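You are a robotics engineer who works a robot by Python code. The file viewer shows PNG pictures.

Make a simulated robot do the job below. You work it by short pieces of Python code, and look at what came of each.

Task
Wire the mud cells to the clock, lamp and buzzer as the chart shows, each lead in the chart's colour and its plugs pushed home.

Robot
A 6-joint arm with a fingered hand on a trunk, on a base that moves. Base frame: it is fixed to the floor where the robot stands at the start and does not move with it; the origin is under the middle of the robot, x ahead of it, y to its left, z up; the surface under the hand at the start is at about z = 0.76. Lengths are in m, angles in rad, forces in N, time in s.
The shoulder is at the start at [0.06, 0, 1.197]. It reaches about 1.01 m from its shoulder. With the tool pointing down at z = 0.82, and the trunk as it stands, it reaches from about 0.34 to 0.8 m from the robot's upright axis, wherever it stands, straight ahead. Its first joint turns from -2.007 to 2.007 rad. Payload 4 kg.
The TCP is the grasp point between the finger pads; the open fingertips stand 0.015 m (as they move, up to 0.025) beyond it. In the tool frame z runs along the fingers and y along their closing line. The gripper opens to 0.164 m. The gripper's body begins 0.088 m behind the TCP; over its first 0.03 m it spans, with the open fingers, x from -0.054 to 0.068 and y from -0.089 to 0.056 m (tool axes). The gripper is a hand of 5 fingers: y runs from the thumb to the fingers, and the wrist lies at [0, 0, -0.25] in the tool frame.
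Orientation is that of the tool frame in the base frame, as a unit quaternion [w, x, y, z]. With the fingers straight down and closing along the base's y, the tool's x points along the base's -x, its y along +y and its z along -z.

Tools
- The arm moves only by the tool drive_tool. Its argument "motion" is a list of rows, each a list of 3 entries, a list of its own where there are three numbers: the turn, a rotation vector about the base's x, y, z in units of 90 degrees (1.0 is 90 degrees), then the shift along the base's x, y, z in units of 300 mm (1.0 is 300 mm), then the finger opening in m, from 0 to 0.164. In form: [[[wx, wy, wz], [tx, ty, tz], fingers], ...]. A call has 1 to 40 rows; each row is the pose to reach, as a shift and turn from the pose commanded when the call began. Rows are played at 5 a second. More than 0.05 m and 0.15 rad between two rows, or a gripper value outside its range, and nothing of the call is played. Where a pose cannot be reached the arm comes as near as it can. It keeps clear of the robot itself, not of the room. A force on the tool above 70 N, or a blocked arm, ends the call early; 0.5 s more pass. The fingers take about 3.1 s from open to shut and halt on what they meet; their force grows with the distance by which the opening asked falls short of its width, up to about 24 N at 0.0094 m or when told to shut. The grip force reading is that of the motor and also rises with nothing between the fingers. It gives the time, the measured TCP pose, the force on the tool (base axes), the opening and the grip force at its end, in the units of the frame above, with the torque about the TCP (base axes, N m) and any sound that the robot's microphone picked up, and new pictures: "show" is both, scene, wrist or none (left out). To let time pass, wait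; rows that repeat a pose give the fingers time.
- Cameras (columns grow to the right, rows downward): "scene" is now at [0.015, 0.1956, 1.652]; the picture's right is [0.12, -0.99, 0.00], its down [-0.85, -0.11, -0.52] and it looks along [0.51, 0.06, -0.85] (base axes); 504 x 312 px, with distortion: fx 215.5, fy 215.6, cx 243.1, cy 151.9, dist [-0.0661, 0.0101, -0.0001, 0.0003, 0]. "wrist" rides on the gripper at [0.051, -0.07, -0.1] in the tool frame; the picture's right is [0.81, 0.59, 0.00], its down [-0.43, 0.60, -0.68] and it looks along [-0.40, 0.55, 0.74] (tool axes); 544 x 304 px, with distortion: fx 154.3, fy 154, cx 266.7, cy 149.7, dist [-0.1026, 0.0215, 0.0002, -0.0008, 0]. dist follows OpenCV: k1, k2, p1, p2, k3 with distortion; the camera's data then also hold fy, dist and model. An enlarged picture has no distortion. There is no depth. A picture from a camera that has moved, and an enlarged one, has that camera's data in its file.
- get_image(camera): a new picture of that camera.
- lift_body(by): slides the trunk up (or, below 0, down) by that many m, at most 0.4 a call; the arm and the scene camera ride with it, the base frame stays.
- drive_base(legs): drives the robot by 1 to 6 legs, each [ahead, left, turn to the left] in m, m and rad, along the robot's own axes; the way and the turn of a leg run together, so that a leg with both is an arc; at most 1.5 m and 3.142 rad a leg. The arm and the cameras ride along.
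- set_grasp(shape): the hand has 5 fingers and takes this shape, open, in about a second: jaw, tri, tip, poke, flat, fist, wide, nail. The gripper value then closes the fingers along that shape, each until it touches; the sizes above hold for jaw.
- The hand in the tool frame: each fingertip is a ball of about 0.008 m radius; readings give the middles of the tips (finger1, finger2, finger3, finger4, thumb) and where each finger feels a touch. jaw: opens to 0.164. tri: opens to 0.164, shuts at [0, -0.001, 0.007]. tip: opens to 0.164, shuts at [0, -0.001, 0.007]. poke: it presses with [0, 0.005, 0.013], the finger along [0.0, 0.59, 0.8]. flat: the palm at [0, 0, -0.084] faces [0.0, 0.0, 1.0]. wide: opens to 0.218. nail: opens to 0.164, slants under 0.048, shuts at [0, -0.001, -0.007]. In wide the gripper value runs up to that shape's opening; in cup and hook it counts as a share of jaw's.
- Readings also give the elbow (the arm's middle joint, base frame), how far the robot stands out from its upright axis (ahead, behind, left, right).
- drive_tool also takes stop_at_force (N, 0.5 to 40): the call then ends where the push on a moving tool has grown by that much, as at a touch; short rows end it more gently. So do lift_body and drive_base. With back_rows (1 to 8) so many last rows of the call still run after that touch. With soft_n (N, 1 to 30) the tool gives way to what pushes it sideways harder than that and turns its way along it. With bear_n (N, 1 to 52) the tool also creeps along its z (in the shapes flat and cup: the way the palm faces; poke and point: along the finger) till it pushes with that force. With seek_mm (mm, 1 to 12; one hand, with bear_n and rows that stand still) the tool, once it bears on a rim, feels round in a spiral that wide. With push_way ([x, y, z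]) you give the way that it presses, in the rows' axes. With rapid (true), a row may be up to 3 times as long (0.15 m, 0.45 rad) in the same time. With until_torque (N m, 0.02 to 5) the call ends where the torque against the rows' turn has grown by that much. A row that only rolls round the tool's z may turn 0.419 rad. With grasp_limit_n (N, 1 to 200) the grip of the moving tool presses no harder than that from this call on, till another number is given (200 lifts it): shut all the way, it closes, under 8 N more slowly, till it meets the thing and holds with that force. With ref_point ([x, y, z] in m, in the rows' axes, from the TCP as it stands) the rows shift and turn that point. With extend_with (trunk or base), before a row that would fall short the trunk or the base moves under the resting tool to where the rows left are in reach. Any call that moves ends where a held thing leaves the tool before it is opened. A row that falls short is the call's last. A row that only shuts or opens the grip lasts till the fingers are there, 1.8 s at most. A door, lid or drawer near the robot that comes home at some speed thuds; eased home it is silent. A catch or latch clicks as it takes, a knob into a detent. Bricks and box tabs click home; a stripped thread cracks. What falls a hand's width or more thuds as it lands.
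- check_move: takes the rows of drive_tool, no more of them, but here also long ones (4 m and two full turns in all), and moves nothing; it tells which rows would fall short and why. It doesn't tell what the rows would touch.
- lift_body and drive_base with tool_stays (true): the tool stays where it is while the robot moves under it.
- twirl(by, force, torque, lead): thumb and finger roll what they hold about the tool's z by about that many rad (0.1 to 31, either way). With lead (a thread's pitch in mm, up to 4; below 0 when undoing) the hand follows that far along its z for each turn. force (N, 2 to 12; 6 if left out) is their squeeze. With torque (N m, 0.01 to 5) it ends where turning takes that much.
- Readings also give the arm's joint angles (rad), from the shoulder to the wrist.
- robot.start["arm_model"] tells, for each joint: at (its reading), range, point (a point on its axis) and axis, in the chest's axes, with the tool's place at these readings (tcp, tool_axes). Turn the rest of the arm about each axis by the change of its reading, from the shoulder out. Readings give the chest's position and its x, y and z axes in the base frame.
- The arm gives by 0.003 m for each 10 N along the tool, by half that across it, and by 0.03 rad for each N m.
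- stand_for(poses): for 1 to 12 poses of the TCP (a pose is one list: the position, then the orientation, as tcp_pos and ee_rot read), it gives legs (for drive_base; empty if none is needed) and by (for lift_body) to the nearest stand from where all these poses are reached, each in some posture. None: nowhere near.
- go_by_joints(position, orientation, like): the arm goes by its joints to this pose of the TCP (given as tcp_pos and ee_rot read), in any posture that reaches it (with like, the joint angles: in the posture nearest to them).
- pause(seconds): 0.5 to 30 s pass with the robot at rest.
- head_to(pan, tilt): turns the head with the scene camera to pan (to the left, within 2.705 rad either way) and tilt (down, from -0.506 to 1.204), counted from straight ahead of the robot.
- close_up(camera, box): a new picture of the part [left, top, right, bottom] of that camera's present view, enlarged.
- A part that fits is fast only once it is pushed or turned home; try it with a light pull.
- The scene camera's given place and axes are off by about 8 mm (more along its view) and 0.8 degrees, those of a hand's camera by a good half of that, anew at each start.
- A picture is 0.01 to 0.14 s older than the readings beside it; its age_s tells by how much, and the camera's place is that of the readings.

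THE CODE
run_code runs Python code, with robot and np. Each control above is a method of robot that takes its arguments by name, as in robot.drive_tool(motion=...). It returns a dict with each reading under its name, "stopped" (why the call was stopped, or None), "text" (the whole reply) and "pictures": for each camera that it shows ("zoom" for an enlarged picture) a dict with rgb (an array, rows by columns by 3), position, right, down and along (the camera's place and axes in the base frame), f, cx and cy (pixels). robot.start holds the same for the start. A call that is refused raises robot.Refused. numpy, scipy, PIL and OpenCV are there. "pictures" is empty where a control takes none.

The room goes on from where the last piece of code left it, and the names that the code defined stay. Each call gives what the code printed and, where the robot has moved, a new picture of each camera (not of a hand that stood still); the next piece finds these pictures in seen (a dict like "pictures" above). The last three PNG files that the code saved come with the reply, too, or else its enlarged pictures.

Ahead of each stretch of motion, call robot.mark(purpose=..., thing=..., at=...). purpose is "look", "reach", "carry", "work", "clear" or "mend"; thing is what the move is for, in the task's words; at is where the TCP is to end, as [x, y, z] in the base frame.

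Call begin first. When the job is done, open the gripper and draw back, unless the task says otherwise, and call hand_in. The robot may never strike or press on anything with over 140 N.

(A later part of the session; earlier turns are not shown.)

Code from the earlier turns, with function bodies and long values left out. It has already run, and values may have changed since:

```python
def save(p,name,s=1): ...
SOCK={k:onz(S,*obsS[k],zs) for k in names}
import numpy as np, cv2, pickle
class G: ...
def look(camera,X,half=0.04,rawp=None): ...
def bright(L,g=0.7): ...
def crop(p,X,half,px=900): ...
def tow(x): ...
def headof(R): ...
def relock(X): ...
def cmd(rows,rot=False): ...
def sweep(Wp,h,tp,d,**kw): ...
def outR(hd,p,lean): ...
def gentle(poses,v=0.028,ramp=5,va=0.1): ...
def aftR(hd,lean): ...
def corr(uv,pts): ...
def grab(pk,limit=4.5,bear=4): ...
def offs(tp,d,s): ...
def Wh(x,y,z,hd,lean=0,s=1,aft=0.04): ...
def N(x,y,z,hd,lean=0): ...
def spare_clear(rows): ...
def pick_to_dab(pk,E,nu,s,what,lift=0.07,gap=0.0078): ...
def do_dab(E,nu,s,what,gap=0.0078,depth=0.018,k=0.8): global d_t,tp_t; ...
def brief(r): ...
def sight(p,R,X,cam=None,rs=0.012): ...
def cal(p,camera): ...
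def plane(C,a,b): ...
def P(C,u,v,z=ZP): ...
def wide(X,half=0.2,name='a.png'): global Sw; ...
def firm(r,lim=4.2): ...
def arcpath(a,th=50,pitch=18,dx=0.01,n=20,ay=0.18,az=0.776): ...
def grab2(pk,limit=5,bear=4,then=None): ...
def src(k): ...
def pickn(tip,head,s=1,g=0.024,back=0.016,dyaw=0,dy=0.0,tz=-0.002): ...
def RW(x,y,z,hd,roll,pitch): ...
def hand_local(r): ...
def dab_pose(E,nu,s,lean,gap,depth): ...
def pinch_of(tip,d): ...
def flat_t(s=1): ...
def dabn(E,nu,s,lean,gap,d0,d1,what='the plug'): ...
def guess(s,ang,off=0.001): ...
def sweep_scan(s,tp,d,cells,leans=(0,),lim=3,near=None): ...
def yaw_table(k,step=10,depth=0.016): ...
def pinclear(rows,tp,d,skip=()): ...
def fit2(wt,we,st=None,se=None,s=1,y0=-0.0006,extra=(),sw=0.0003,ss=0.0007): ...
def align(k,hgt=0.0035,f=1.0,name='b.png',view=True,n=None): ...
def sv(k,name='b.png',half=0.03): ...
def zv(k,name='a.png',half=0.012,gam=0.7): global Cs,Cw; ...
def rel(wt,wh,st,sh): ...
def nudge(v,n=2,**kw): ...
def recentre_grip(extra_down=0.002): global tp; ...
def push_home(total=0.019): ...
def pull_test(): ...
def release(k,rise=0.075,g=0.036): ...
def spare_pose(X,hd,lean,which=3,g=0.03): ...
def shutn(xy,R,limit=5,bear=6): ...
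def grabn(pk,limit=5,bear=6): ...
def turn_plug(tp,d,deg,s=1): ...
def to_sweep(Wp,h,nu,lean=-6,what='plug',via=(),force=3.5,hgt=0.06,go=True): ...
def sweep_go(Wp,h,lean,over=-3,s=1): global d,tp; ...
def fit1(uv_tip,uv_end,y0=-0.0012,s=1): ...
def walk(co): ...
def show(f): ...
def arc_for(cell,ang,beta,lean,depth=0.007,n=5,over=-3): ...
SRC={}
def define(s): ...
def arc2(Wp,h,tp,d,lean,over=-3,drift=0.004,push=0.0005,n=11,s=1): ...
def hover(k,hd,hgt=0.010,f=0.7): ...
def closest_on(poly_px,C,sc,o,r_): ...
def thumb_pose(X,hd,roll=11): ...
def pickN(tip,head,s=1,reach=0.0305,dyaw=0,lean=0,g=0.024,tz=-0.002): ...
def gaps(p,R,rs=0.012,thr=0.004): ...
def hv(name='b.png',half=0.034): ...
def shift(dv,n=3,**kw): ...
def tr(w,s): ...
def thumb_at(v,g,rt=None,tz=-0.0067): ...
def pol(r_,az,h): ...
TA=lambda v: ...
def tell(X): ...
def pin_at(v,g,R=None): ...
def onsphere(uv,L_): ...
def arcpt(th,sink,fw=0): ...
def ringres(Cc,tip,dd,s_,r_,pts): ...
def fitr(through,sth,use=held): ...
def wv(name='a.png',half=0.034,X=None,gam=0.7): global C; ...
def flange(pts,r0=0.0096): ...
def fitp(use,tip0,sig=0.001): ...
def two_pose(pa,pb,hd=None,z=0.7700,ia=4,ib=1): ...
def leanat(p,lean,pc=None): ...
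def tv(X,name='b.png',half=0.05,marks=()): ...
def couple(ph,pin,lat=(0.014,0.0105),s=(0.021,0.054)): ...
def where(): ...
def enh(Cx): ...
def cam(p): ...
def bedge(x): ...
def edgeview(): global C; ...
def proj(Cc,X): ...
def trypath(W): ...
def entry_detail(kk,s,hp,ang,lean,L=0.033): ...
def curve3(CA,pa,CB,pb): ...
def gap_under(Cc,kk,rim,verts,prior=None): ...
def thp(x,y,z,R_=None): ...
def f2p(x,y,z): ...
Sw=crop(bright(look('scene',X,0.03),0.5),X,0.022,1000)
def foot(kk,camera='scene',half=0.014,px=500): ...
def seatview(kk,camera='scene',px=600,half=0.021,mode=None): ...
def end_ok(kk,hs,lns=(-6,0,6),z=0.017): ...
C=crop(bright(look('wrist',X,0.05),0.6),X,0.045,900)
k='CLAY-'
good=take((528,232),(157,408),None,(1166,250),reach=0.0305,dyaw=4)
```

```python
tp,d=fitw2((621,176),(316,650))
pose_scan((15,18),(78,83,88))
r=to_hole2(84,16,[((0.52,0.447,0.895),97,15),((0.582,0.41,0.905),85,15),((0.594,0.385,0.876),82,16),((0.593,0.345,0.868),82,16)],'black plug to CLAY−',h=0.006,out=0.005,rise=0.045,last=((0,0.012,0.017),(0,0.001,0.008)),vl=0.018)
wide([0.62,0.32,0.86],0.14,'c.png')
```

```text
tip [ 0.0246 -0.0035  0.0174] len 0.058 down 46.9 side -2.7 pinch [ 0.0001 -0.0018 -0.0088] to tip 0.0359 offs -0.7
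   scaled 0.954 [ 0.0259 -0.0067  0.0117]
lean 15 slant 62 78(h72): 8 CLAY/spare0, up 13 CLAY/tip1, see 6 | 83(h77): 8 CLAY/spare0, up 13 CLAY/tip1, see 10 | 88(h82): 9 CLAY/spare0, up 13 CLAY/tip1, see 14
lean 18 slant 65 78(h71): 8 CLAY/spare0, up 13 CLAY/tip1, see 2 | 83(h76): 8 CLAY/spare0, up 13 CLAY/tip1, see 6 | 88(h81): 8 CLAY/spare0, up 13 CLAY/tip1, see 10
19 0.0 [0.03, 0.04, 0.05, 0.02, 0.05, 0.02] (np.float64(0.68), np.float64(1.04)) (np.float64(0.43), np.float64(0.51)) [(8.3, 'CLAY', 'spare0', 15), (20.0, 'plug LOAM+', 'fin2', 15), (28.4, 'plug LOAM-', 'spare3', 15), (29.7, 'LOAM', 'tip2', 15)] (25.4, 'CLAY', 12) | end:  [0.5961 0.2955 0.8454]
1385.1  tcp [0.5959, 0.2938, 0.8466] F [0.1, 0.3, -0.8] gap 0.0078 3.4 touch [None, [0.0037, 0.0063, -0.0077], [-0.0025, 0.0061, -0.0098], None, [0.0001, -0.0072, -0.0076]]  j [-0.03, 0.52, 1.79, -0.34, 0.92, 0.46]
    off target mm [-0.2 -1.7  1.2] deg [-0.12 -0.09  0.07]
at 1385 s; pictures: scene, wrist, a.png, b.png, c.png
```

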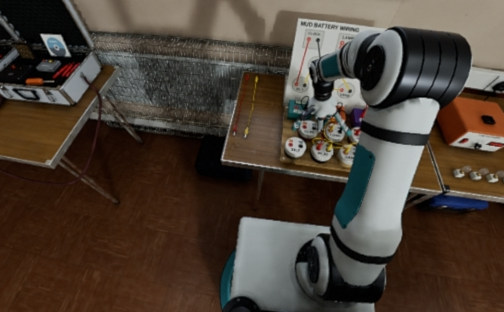

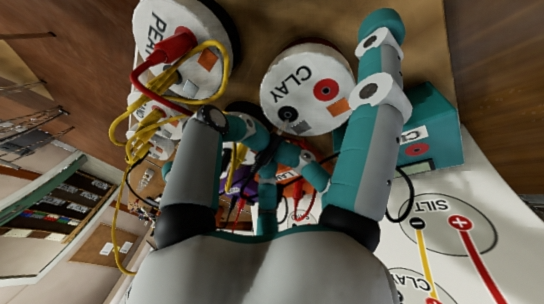

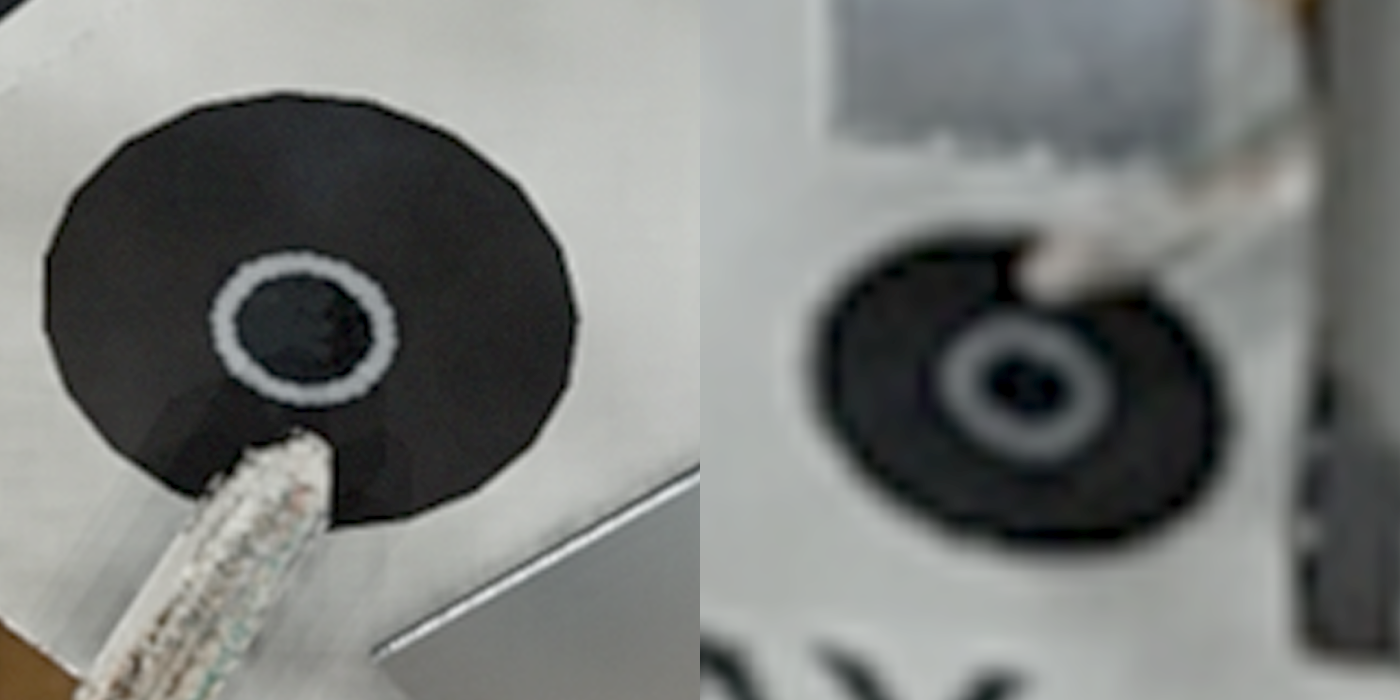

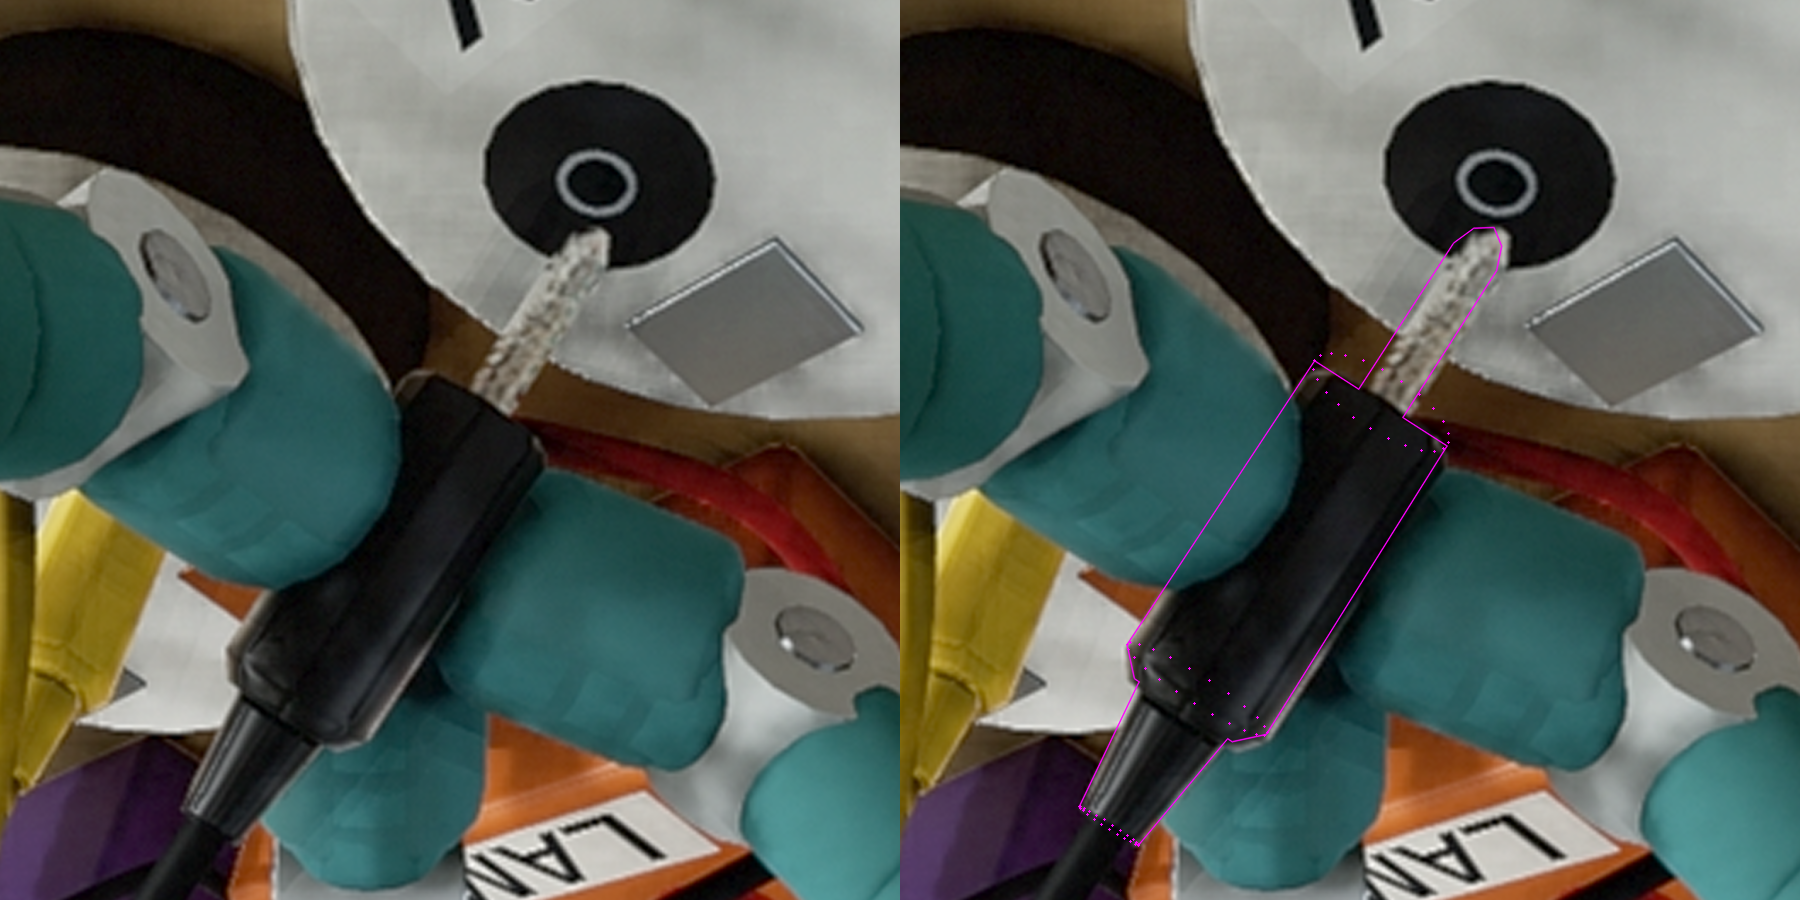

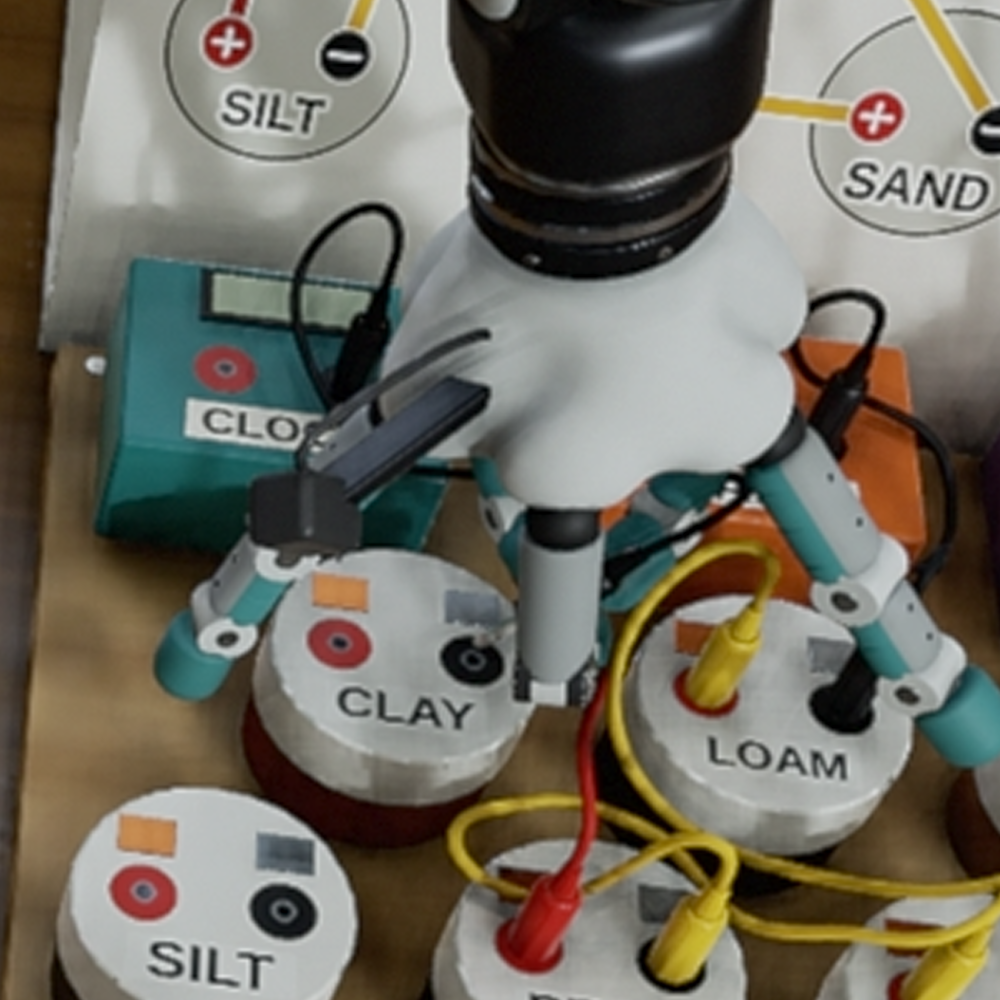

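```python
tp,d=fitw2((600,229),(212,826))
e=offset((315,432),(305,329),(1016,278),(1027,386))
H_=SOCK[k]
for q in ((545,435),(640,462),(750,505),(835,585)):
    print(q,[((P(C,*q,0.821+z/1000)-H_)*1000).round(0)[:2].tolist() for z in (6,10,14,18,22,26)])
print('tips',((tow(G.tips[[1,2,4]])-H_)*1000).round(0).tolist(),'body bottom',((tow(tp-d*0.019)-H_)*1000).round(1))
for q in ((585,760),(590,720),(600,685)):
    print(q,[((P(Sw,*q,0.821+z/1000)-H_)*1000).round(0)[:2].tolist() for z in (20,30,40,50,60)])
X=H_+np.array([0,-0.02,0.03]);C3=crop(bright(look('wrist',X,0.1),0.6),X,0.085,1000);save(C3['rgb'],'c.png')
```

```text
tip [ 0.0251 -0.0034  0.0168] len 0.0578 down 46.5 side -2.5 pinch [ 0.0005 -0.0018 -0.0092] to tip 0.0358 offs -1.2
   scaled 0.957 [ 0.0263 -0.0064  0.0115]
   model on the ray [-0.   1.9  7.2] off the ray 0.2 slant 62.5
tip - hole mm [-0.65  2.67  8.05] miss 0.18 model [ 0.2 -1.4  7.2]
   e [-0.4  1.7  8.8]
(545, 435) [[15.0, -22.0], [13.0, -19.0], [10.0, -15.0], [7.0, -12.0], [5.0, -8.0], [2.0, -5.0]]
(640, 462) [[23.0, -18.0], [20.0, -14.0], [17.0, -11.0], [14.0, -8.0], [11.0, -4.0], [8.0, -1.0]]
(750, 505) [[33.0, -13.0], [30.0, -10.0], [26.0, -7.0], [23.0, -4.0], [20.0, -1.0], [17.0, 2.0]]
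(835, 585) [[46.0, -14.0], [43.0, -11.0], [39.0, -7.0], [35.0, -4.0], [31.0, -1.0], [27.0, 2.0]]
tips [[12.0, -17.0, 31.0], [10.0, -31.0, 35.0], [-8.0, -19.0, 33.0]] body bottom [-0.8 -9.9 24. ]
(585, 760) [[-47.0, -22.0], [-55.0, -19.0], [-63.0, -15.0], [-71.0, -11.0], [-79.0, -8.0]]
(590, 720) [[-34.0, -25.0], [-42.0, -21.0], [-50.0, -17.0], [-58.0, -13.0], [-66.0, -10.0]]
(600, 685) [[-21.0, -28.0], [-29.0, -24.0], [-37.0, -21.0], [-46.0, -17.0], [-54.0, -13.0]]
at 1385 s; pictures: b.png, c.png
```

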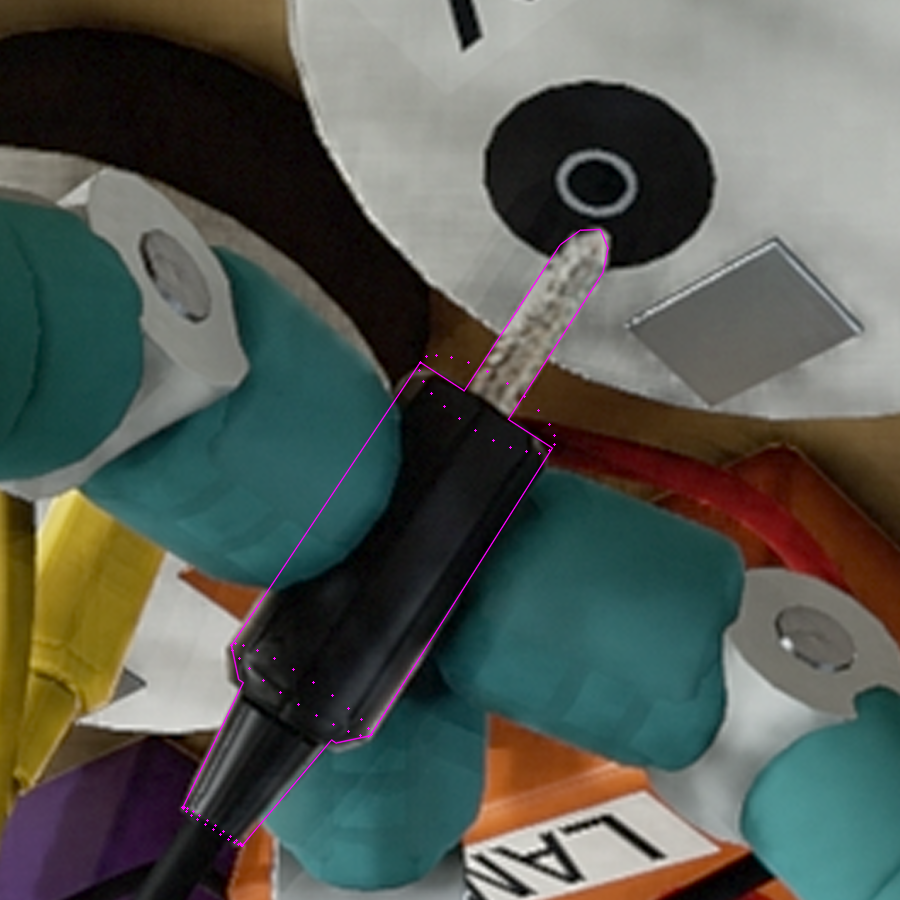

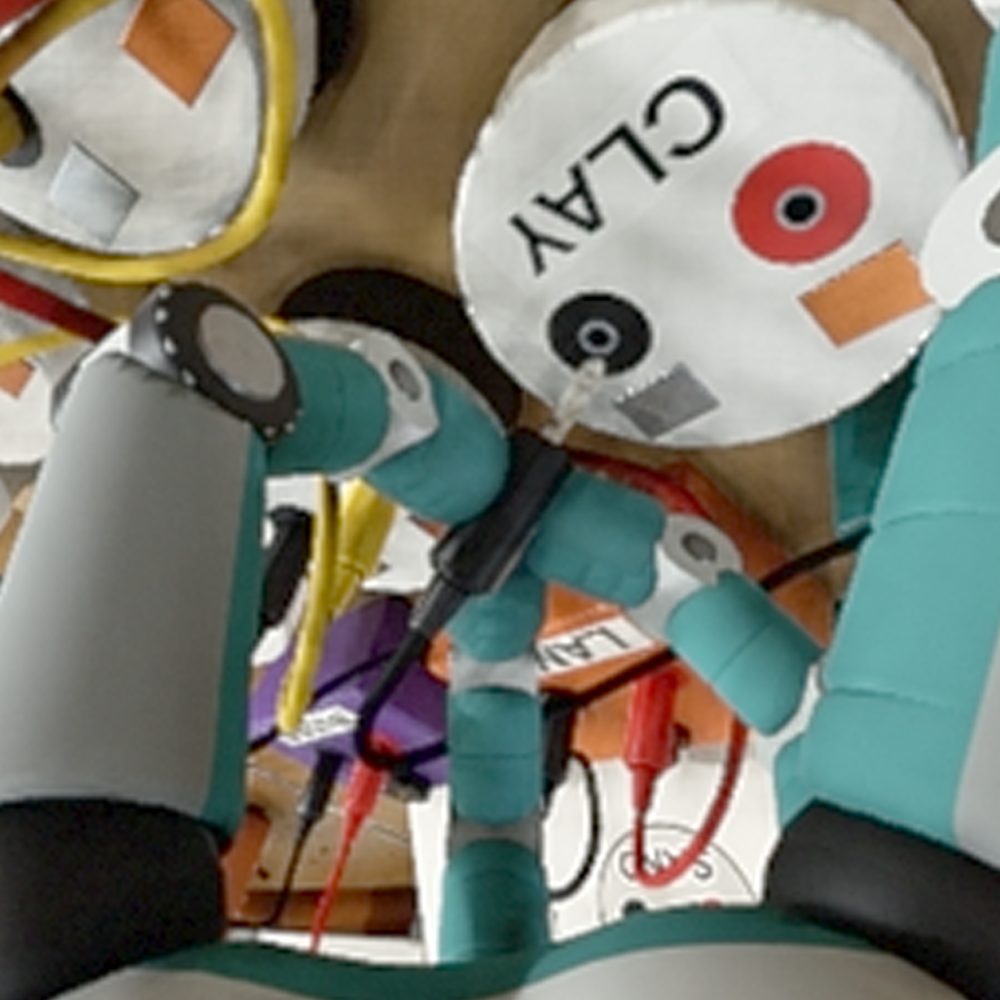

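```python
for f in ['enter2','enter4','stand3','start3','upright2','finish2','pull3','reseat','leave','offset','fitw2','fitH','where','big','zv','wv']:
    try:
        show(globals()[f])
    except Exception as ex:
        try: print(SRC[f])
        except Exception as ex2: print(f,'ERR',ex,ex2)
print(k,G.s,e,tp,d)
```

```text
ef stand3 (th1=81, z1=-0.0046, dg=0.0008, shift=(0, 0, 0), gam=0.7, dyaw=0) : a=cur(); b=((a[0]+np.array(shift,float)),a[1],0.0); pc=pinch_of(tp,d); gq=round((G.r['finger_gap']-dg),4); rows=arc_const(th1,z1=z1,g=gq,base=b); n=len(rows); o=[]; L278: for enumerate(rows); U=it; i=U0; U=U1; p_=U0; R_=U1; g_=U2; Rn=(Rot.from_rotvec((UP*np.radians(((dyaw*(i+1))/n))))*R_); o.append((((p_+R_.apply(pc))-Rn.apply(pc)),Rn,g_)); >L278; L526: rows=o; G.spare='out'; print('   ',gq,worst(rows,rs=0.012)[:3]); G.spare='now'; L740: for []; v=it; append float(v); >L740; L772: v=rows[-1][0]; ?(purpose=robot.mark,thing='work',at=('stand the plug up in '+k.replace('-','−'))); if_false np.any(shift)>L844; >L846; L844: L846: pre=[]; r=play((((pre+[((b[0]-(UP*0.0004)),a[1],gq)])+rows)+([rows[-1]]*2)),stop_at_force=5,grasp_limit_n=4.5); print('   ',r.get('mean force'),G.tips.round(4).tolist()); big(gam); return r; [b]; v=?

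def start3 (sd, down=0.0065) : a=cur(); sd=np.array(sd,float); L200: for []; v=it; append float(v); >L200; L232: v=((a[0]+sd)-(UP*0.006)); ?(purpose=robot.mark,thing='work',at=('push the plug into '+k.replace('-','−'))); L502: for []; z_=it; append (((a[0]+sd)-(UP*z_)),a[1],0.0); >L502; L558: z_=(0.0035,0.0052,down,down,down); rows=(?+[(((a[0]+(sd*0.5))-(UP*0.0008)),a[1],gq),(((a[0]+(sd*0.85))-(UP*0.002)),a[1],gq),(((a[0]+(sd*0.85))-(UP*0.002)),a[1],gq),(((a[0]+(sd*0.85))-(UP*0.002)),a[1],0.0)]); G.spare='now'; print('   ',worst(rows,rs=0.013)[:2]); r=play(rows,stop_at_force=8,grasp_limit_n=9); print('   ',r.get('mean force'),G.tips[(1, 2, 4)].round(4).tolist()); big(); return r; v=?

def upright2 (hd, zz, lean=0, g=0.024, n=4, go=True) : a=cur(); pc=np.array((0, -0.001, -0.0076)); R=leanR(hd,1,lean); c0=(a[0]+a[1].apply(pc)); c1=(Hc+(ax*(zz/1000))); sl=Slerp([0,1],Rot.concatenate([a[1],R])); rows=[(a[0],a[1],g)]; L340: for np.linspace(0,1,(n+1))[1:]; u=it; c=(c0+((c1-c0)*min(1,(u*1.4)))); rows.append(((c-sl(u).apply(pc)),sl(u),g)); >L340; L492: G.spare='out'; w=worst(rows[1:],rs=((g/2)+0.0076)); w0=worst(rows[:1],rs=((g/2)+0.0076)); G.spare='now'; print('   from',((c0-Hc)*1000).round(1),w[:3],w0[:2]); if_true go>L724; return rows; L724: L830: for []; v=it; append float(v); >L830; L862: v=rows[-1][0]; ?(purpose=robot.mark,thing='reach',at=('upper body of the plug in '+k.replace('-','−'))); r=play((rows+[rows[-1]]),stop_at_force=8); big(); return r; v=?

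def finish2 (dz=0.0, lean=0) : U=where(); q=U0; s_=U1; dep=((Hh-pa_)@ax); if_true (np.linalg.norm(q[:2])(>)0.011)>L176; if_false (0.031(<)(s_+dz))>L174; if_true ((s_+dz)(<)0.041)>L200; >L176; L174: L176: print('NOT MOVED'); return; L200: L336: for []; v=it; append float(v); >L336; L368: v=(SOCK[k]+(UP*0.01)); ?(purpose=robot.mark,thing='work',at=('push the plug home in '+k.replace('-','−'))); good=shut_on2(q,dz); print('   ',good,G.tips[(1, 2, 4)].round(4).tolist()); r=None; if_false good>L628; r=press((0.0207-dep),lean,grip=20,stop=16); print('   heard',r.get('heard')); L628: big(0.5); return r; v=?

def pull3 (want=2.0, first=0.4, rise=0.0028) : if_true G.r.get('mean force')>L114; G.r.get('mean force'); L114: F=G.r['force'][2]; tot=0; h=max(0.0015,((F*first)/1000)); log=[]; L306: for []; v=it; append float(v); >L306; L338: v=(G.p+(UP*0.002)); ?(purpose=robot.mark,thing='work',at=('light pull on the plug in '+k.replace('-','−'))); z0=(G.p[2]+(max(0,F)*0.0001)); L444: for range(5); i=it; a=cur(); if_false (h(>)0.003)>L524; >L526; L524: L526: r=[up(a,(h*0.55))](([]+([up(a,h)]*3)),quiet=True); tot=(tot+=h); if_false r.get('mean force')>L632; >L646; L632: L646: f=r['force'][2]; log.append((round((tot*1000),1),round(f,1),round((float((G.p[2]-z0))*1000),1))); if_true (f(<)-want)>L882; if_false ((G.p[2]-z0)(>)rise)>L886; L882: r['mean force'][2]; >L976; L886: h=float(np.clip((((f+want)+0.4)*0.0005),0.001,0.003)); >L444; L972: play; L976: print('   pull (up, Fz, rose)',log,r.get('heard')); return f; v=?

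def reseat (h=0.0095) : a=cur(); L144: for []; v=it; append float(v); >L144; L176: v=G.p; ?(purpose=robot.mark,thing='work',at=('push the plug home in '+k.replace('-','−'))); L214: for []; f=it; append up(a,(-h*f)); >L214; L254: f=(0.4, 0.75, 1, 1, 1); r=?(play,quiet=True); print('   reseat',r.get('mean force'),r.get('heard')); return r; v=?

def leave (steps, g=0.03, stop=2.0, hd=None) : a=cur(); F=max(0,G.r['force'][2]); a=((a[0]+((UP*F)*0.0004)),a[1],0.0); h0=headof(G.R); L218: for []; s__=it; if_false (len(s__)(>)3)>L340; >L342; L340: L342: append (downR,s__[3](h0),g); >L218; L360: (a[0]+np.array(s__[:3],float)); s__=~; W=([(a[0],a[1],g)]+steps); rows=resample(smooth(W),vl=0.012,va=0.08); G.spare='out'; print('   ',worst(rows[2:],rs=((g/2)+0.008))[:3]); G.spare='now'; L628: for []; v=it; append float(v); >L628; L660: v=W[-1][0]; ?(purpose=robot.mark,thing='clear',at=('plug in '+k.replace('-','−'))); play([a,(a[0],a[1],g)],grasp_limit_n=200,quiet=True); r=play(rows,stop_at_force=stop); if_false (k not in G.done)>L852; G.done.append(k); L852: return r; s__=?

def offset (wt, wh, st=None, sh=None) : append 0.821; Hw=P(*[Cw]+wh,**); U=ray(*[Cw]+wt,**); o=U0; dr=U1; t=tow(tp); m=((o+(dr*((t-o)@dr)))-Hw); print('   model on the ray',(m*1000).round(1),'off the ray',(np.linalg.norm(np.cross((t-o),dr))*1000).round(1),'slant',np.degrees(np.arcsin(-G.R.apply(d)[2])).round(1)); if_none st>L570; m=((m+rel(wt,wh,st,sh))/2); L570: e=(m-(G.R.apply(d)*0.0013)); print('   e',(e*1000).round(1)); return e

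def fitw2 (tip_px, end_px) : keep=Cw; Cw=C; U=fit1(tip_px,end_px,-0.0012,s=G.s); a=U0; dd=U1; U=ray(*[C]+tip_px,**); o=U0; r1=U1; U=ray(*[C]+end_px,**); _=U0; r2=U1; o=totool(o); r2=G.R.inv().apply(r2); U=tri([(o,r2),(a,dd)]); X=U0; _=U1; f=(0.0553/np.linalg.norm((X-a))); a=(o+((a-o)*f)); print('   scaled',round(f,3),a.round(4)); Cw=keep; save(outline(C,tow(a),G.R.apply(dd)),'b.png'); return (a,dd); PUSH_EXC_INFO; Cw=keep

def fitH (rings, rim=None, pts=(), Cc=None, depth=0.004) : if_true Cc>L42; Cc; L42: Cc=C; if_none rim>L470; L94: for []; p_=it; append 0.821; append P(*[Cc]+p_,**)[:2]; >L94; L138: p_=rim; Q=?(np.array); MAKE_FUNCTION; SET_FUNCTION_ATTRIBUTE; so=(Q)(<code>,(SOCK[k][:2]+G.ow[:2]),x_scale=0.001); Hh=np.r_[(so.x,0.821)]; print('hole',((Hh-SOCK[k])*1000).round(1),(so.fun*1000).round(1)); L470: Hc=((Hh+cur()[0])-G.p); MAKE_FUNCTION; SET_FUNCTION_ATTRIBUTE; un=<code>; MAKE_FUNCTION; SET_FUNCTION_ATTRIBUTE; f=<code>; x=np.zeros(5); L638: for range(25); it=it; r0=f(x); L724: for []; i=it; append ((f((x+(0.3*np.eye(5)[i])))-f((x-(0.3*np.eye(5)[i]))))/0.6); >L724; L884: i=range(5); J_=~(np.array).T; st=-np.linalg.solve(((J_.T@J_)+(0.02*np.eye(5))),(J_.T@r0)); x=(x+(st*min(1,(3/max(1e-09,np.abs(st).max()))))); if_true (np.abs(st).max()(<)0.02)>L1300; >L638; L1300: (Cc,pts,rings,un); >L1308; L1304: (depth); L1308: U=un(x); a=U0; ax=U1; print('depth',round(((depth*1000)+x[2]),1),'lean',np.degrees(np.arccos(ax[2])).round(1),'toward',np.degrees(np.arctan2(ax[1],ax[0])).round(0),'axis',ax.round(3),'rms',np.sqrt(np.mean((f(x)**2))).round(2)); save(outline(Cc,a,-ax),'b.png'); return (a,ax); least_squares; p_=?

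def where () : s_=((totool(pa_)[2]-G.tz)/-G.R.inv().apply(ax)[2]); q=totool((pa_+(ax*s_))); print('axis at the tips (tool)',(q*1000).round(1),'reach',round((s_*1000),1)); return (q,s_)

def big (gam=0.7, half=0.03, z=0.024, name='a.png') : X=((SOCK[k]+G.ow)+(UP*z)); C=crop(bright(look('wrist',X,(half*1.5)),gam),X,half,1000); save(C['rgb'],name); return

def zv (k, name='a.png', half=0.012, gam=0.7) : X=((SOCK[k]+G.ow)+(UP*0.004)); pair_view(X,name,half=half); save(np.hstack([bright(Cw,gam)['rgb'],bright(Cs,gam)['rgb']]),name); return

def wv (name='a.png', half=0.034, X=None, gam=0.7) : d_=globals()['d']; t_=globals()['tp']; if_not_none X>L90; X=tow((t_-(d_*0.022))); L90: Lw=bright(look('wrist',X,(half*1.1)),gam); C=crop(Lw,X,half,900); save(np.hstack([C['rgb'],outline(C,tow(t_),G.R.apply(d_))]),name); return

CLAY- 1 [-0.0004  0.0017  0.0088] [ 0.0263 -0.0064  0.0115] [ 0.6872 -0.0445  0.7251]
at 1385 s; pictures: none, as the robot has not moved
```

```python
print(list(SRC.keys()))
for f in ['enter2','enter4']:
    print(SRC.get(f))
    try: show(globals()[f])
    except Exception as ex: print(ex)
```

```text
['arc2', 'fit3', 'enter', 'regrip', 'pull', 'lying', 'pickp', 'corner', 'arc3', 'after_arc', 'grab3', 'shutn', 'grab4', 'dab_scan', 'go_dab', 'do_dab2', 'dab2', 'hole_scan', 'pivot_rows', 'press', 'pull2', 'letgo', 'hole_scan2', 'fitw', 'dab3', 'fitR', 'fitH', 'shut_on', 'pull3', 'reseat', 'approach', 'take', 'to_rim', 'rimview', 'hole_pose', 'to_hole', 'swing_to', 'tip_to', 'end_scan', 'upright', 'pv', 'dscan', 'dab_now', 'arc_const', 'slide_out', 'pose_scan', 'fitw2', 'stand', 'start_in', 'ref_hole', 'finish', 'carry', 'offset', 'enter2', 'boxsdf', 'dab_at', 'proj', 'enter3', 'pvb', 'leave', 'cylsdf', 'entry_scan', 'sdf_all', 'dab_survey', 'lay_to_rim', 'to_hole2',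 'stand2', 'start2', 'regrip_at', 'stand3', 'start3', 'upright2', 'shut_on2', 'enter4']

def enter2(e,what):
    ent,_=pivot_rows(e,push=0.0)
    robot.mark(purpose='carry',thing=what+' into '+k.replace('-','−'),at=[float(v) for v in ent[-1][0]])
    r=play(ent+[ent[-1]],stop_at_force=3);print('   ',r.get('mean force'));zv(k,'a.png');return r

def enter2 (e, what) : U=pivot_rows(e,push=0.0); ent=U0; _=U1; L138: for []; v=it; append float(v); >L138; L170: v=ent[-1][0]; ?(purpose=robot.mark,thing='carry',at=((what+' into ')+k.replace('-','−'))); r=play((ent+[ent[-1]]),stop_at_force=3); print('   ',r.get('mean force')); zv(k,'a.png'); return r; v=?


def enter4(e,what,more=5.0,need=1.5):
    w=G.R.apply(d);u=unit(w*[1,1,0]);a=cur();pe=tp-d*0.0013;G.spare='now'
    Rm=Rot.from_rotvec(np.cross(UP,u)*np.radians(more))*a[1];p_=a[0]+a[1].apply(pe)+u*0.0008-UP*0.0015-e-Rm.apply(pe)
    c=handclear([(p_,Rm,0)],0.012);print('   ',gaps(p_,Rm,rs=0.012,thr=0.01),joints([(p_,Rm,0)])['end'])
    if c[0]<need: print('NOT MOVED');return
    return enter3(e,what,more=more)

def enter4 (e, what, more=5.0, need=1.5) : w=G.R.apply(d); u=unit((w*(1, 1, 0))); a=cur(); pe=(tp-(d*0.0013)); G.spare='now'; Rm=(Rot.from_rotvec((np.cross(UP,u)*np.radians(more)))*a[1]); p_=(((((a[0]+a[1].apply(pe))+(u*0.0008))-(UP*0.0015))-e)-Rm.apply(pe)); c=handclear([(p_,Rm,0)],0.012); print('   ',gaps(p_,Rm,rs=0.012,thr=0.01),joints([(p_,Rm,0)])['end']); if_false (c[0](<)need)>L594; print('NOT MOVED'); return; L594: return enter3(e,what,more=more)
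at 1385 s; pictures: none, as the robot has not moved
```

```python
zv(k,'a.png',half=0.02)
wv('b.png')
print(G.p,headof(G.R),G.r['finger_gap'],G.r['force'])
```

```text
[0.5959 0.2938 0.8466] 78.17150558488842 0.0078 [0.1, 0.3, -0.8]
at 1385 s; pictures: a.png, b.png
```

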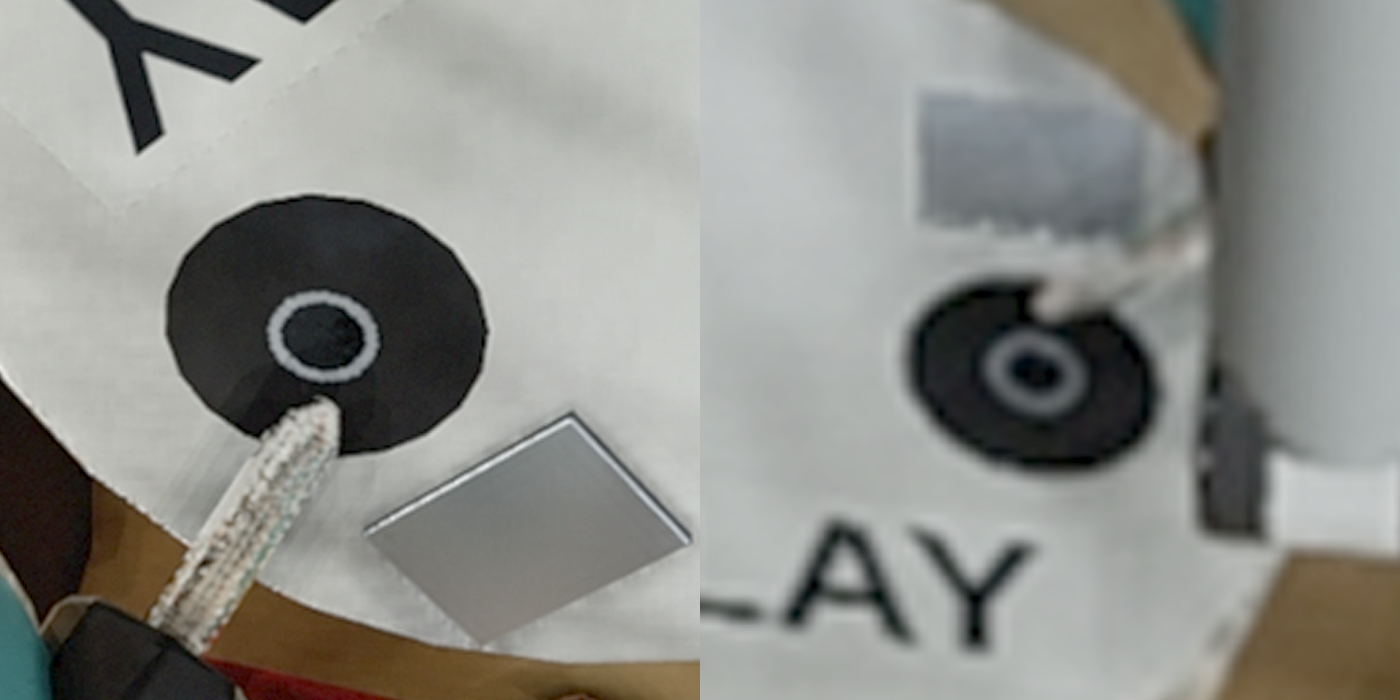

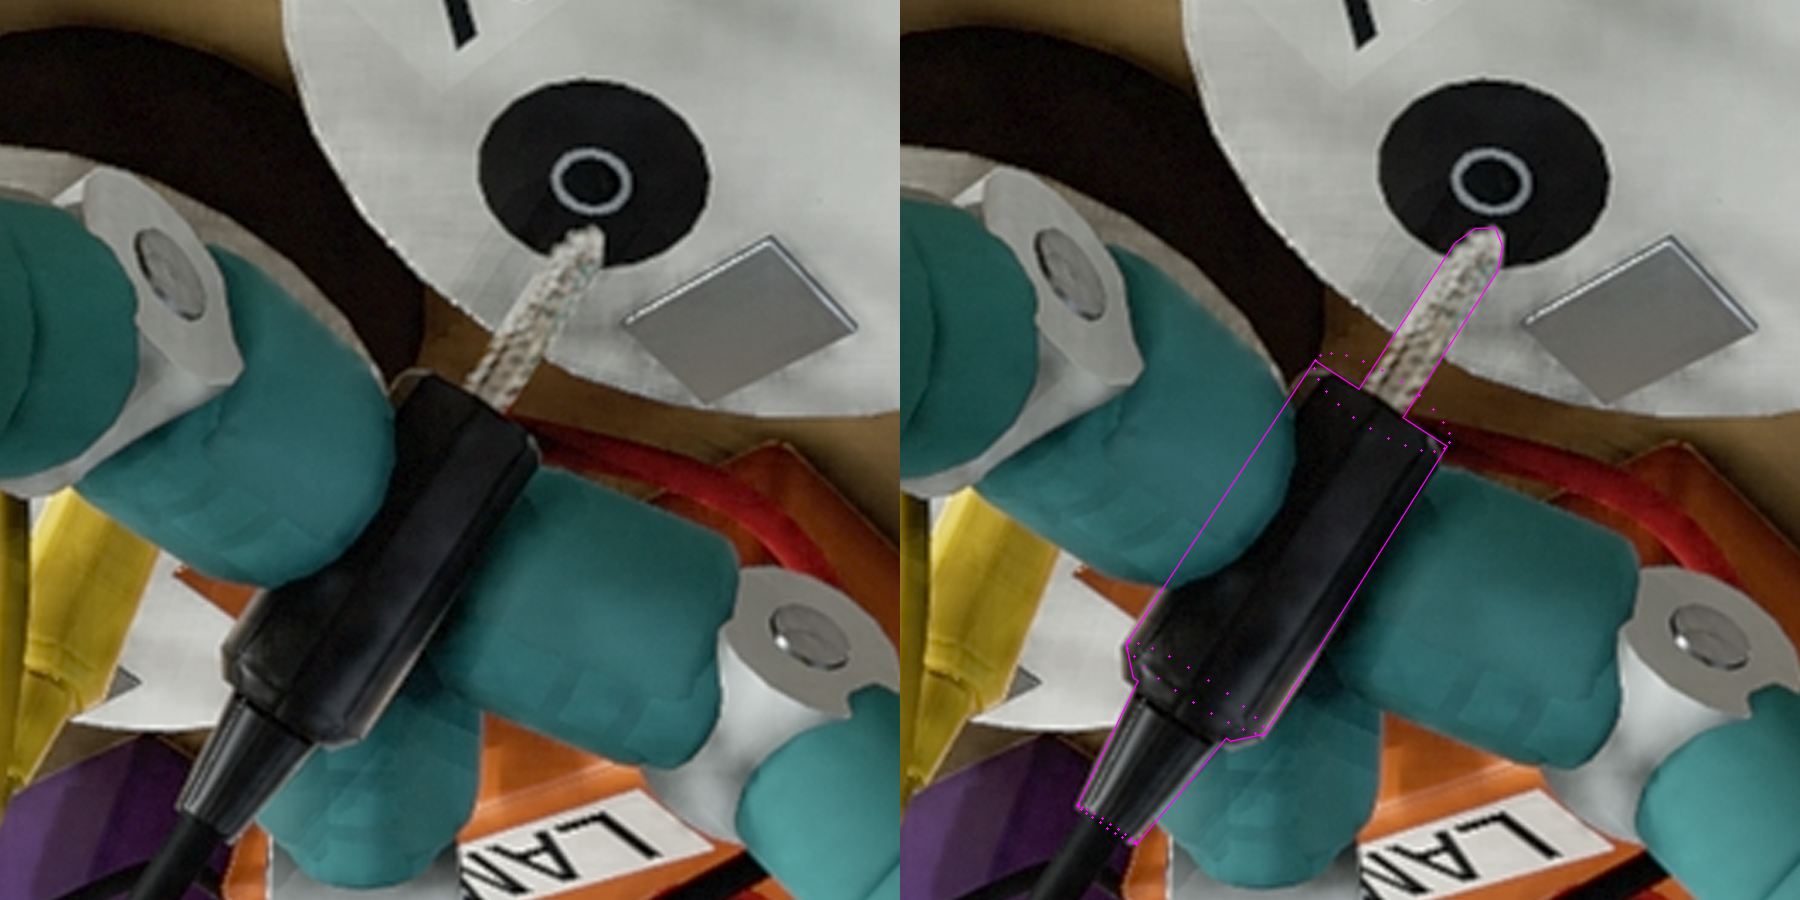

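```python
zv(k,'a.png',half=0.012)
print(SRC.get('rel')); 
try: show(rel)
except Exception as ex: print(ex)
```

```text
None
def rel (wt, wh, st, sh) : H=(SOCK[k]+G.ow); rs=[]; L144: for ((Cw,wt,wh),(Cs,((st[0]-700),st[1]),((sh[0]-700),sh[1]))); U=it; C=U0; t=U1; hh=U2; append H[2]; sh_=(H-onz(*[C]+hh,**)); U=ray(*[C]+t,**); o=U0; dr=U1; rs.append(((o+sh_),dr)); >L144; L270: U=tri(rs); X=U0; e=U1; print('tip - hole mm',((X-H)*1000).round(2),'miss',np.round((e[0]*1000),2),'model',((tow(tp)-H)*1000).round(1)); return (X-H)
at 1385 s; pictures: a.png
```

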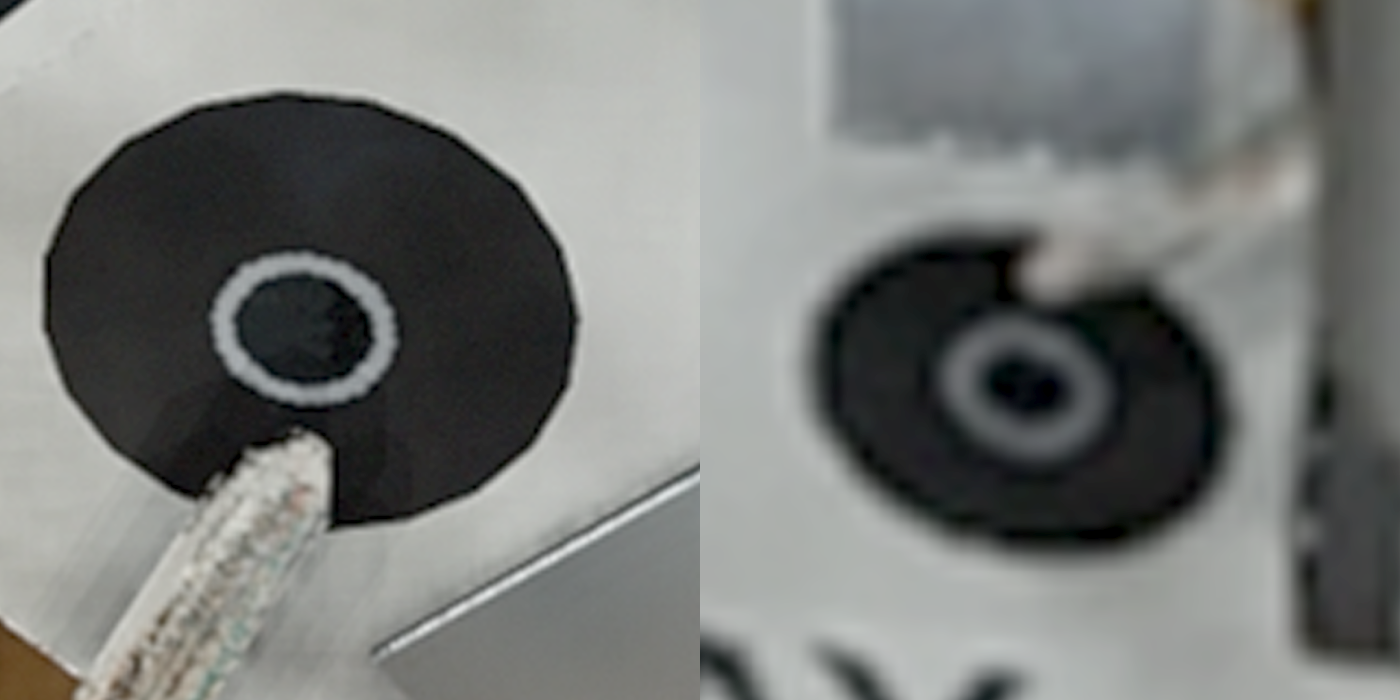

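```python
e=offset((310,436),(304,328),(1022,274),(1027,386))
```

```text
model on the ray [-0.   1.7  7.3] off the ray 0.1 slant 62.5
tip - hole mm [-0.64  2.52  8.27] miss 0.12 model [ 0.2 -1.4  7.2]
   e [-0.4  1.5  8.9]
at 1385 s; pictures: none, as the robot has not moved
```

```python
enter2(e,'black plug'); wv('b.png')
```

```text
1386.4  tcp [0.5958, 0.2929, 0.8353] F [-0.3, 0.5, 0.8] gap 0.0078 3.2 touch [None, [0.0047, 0.0061, -0.0079], [-0.0026, 0.0059, -0.0102], None, [0.0013, -0.0084, -0.0073]]  j [-0.03, 0.54, 1.8, -0.35, 0.9, 0.46]
    off target mm [-0.8 -1.9  0.5] deg [-0.04 -0.17  0.17]
    [-0.44, 0.62, 0.34]
at 1386 s; pictures: scene, wrist, a.png, b.png
```

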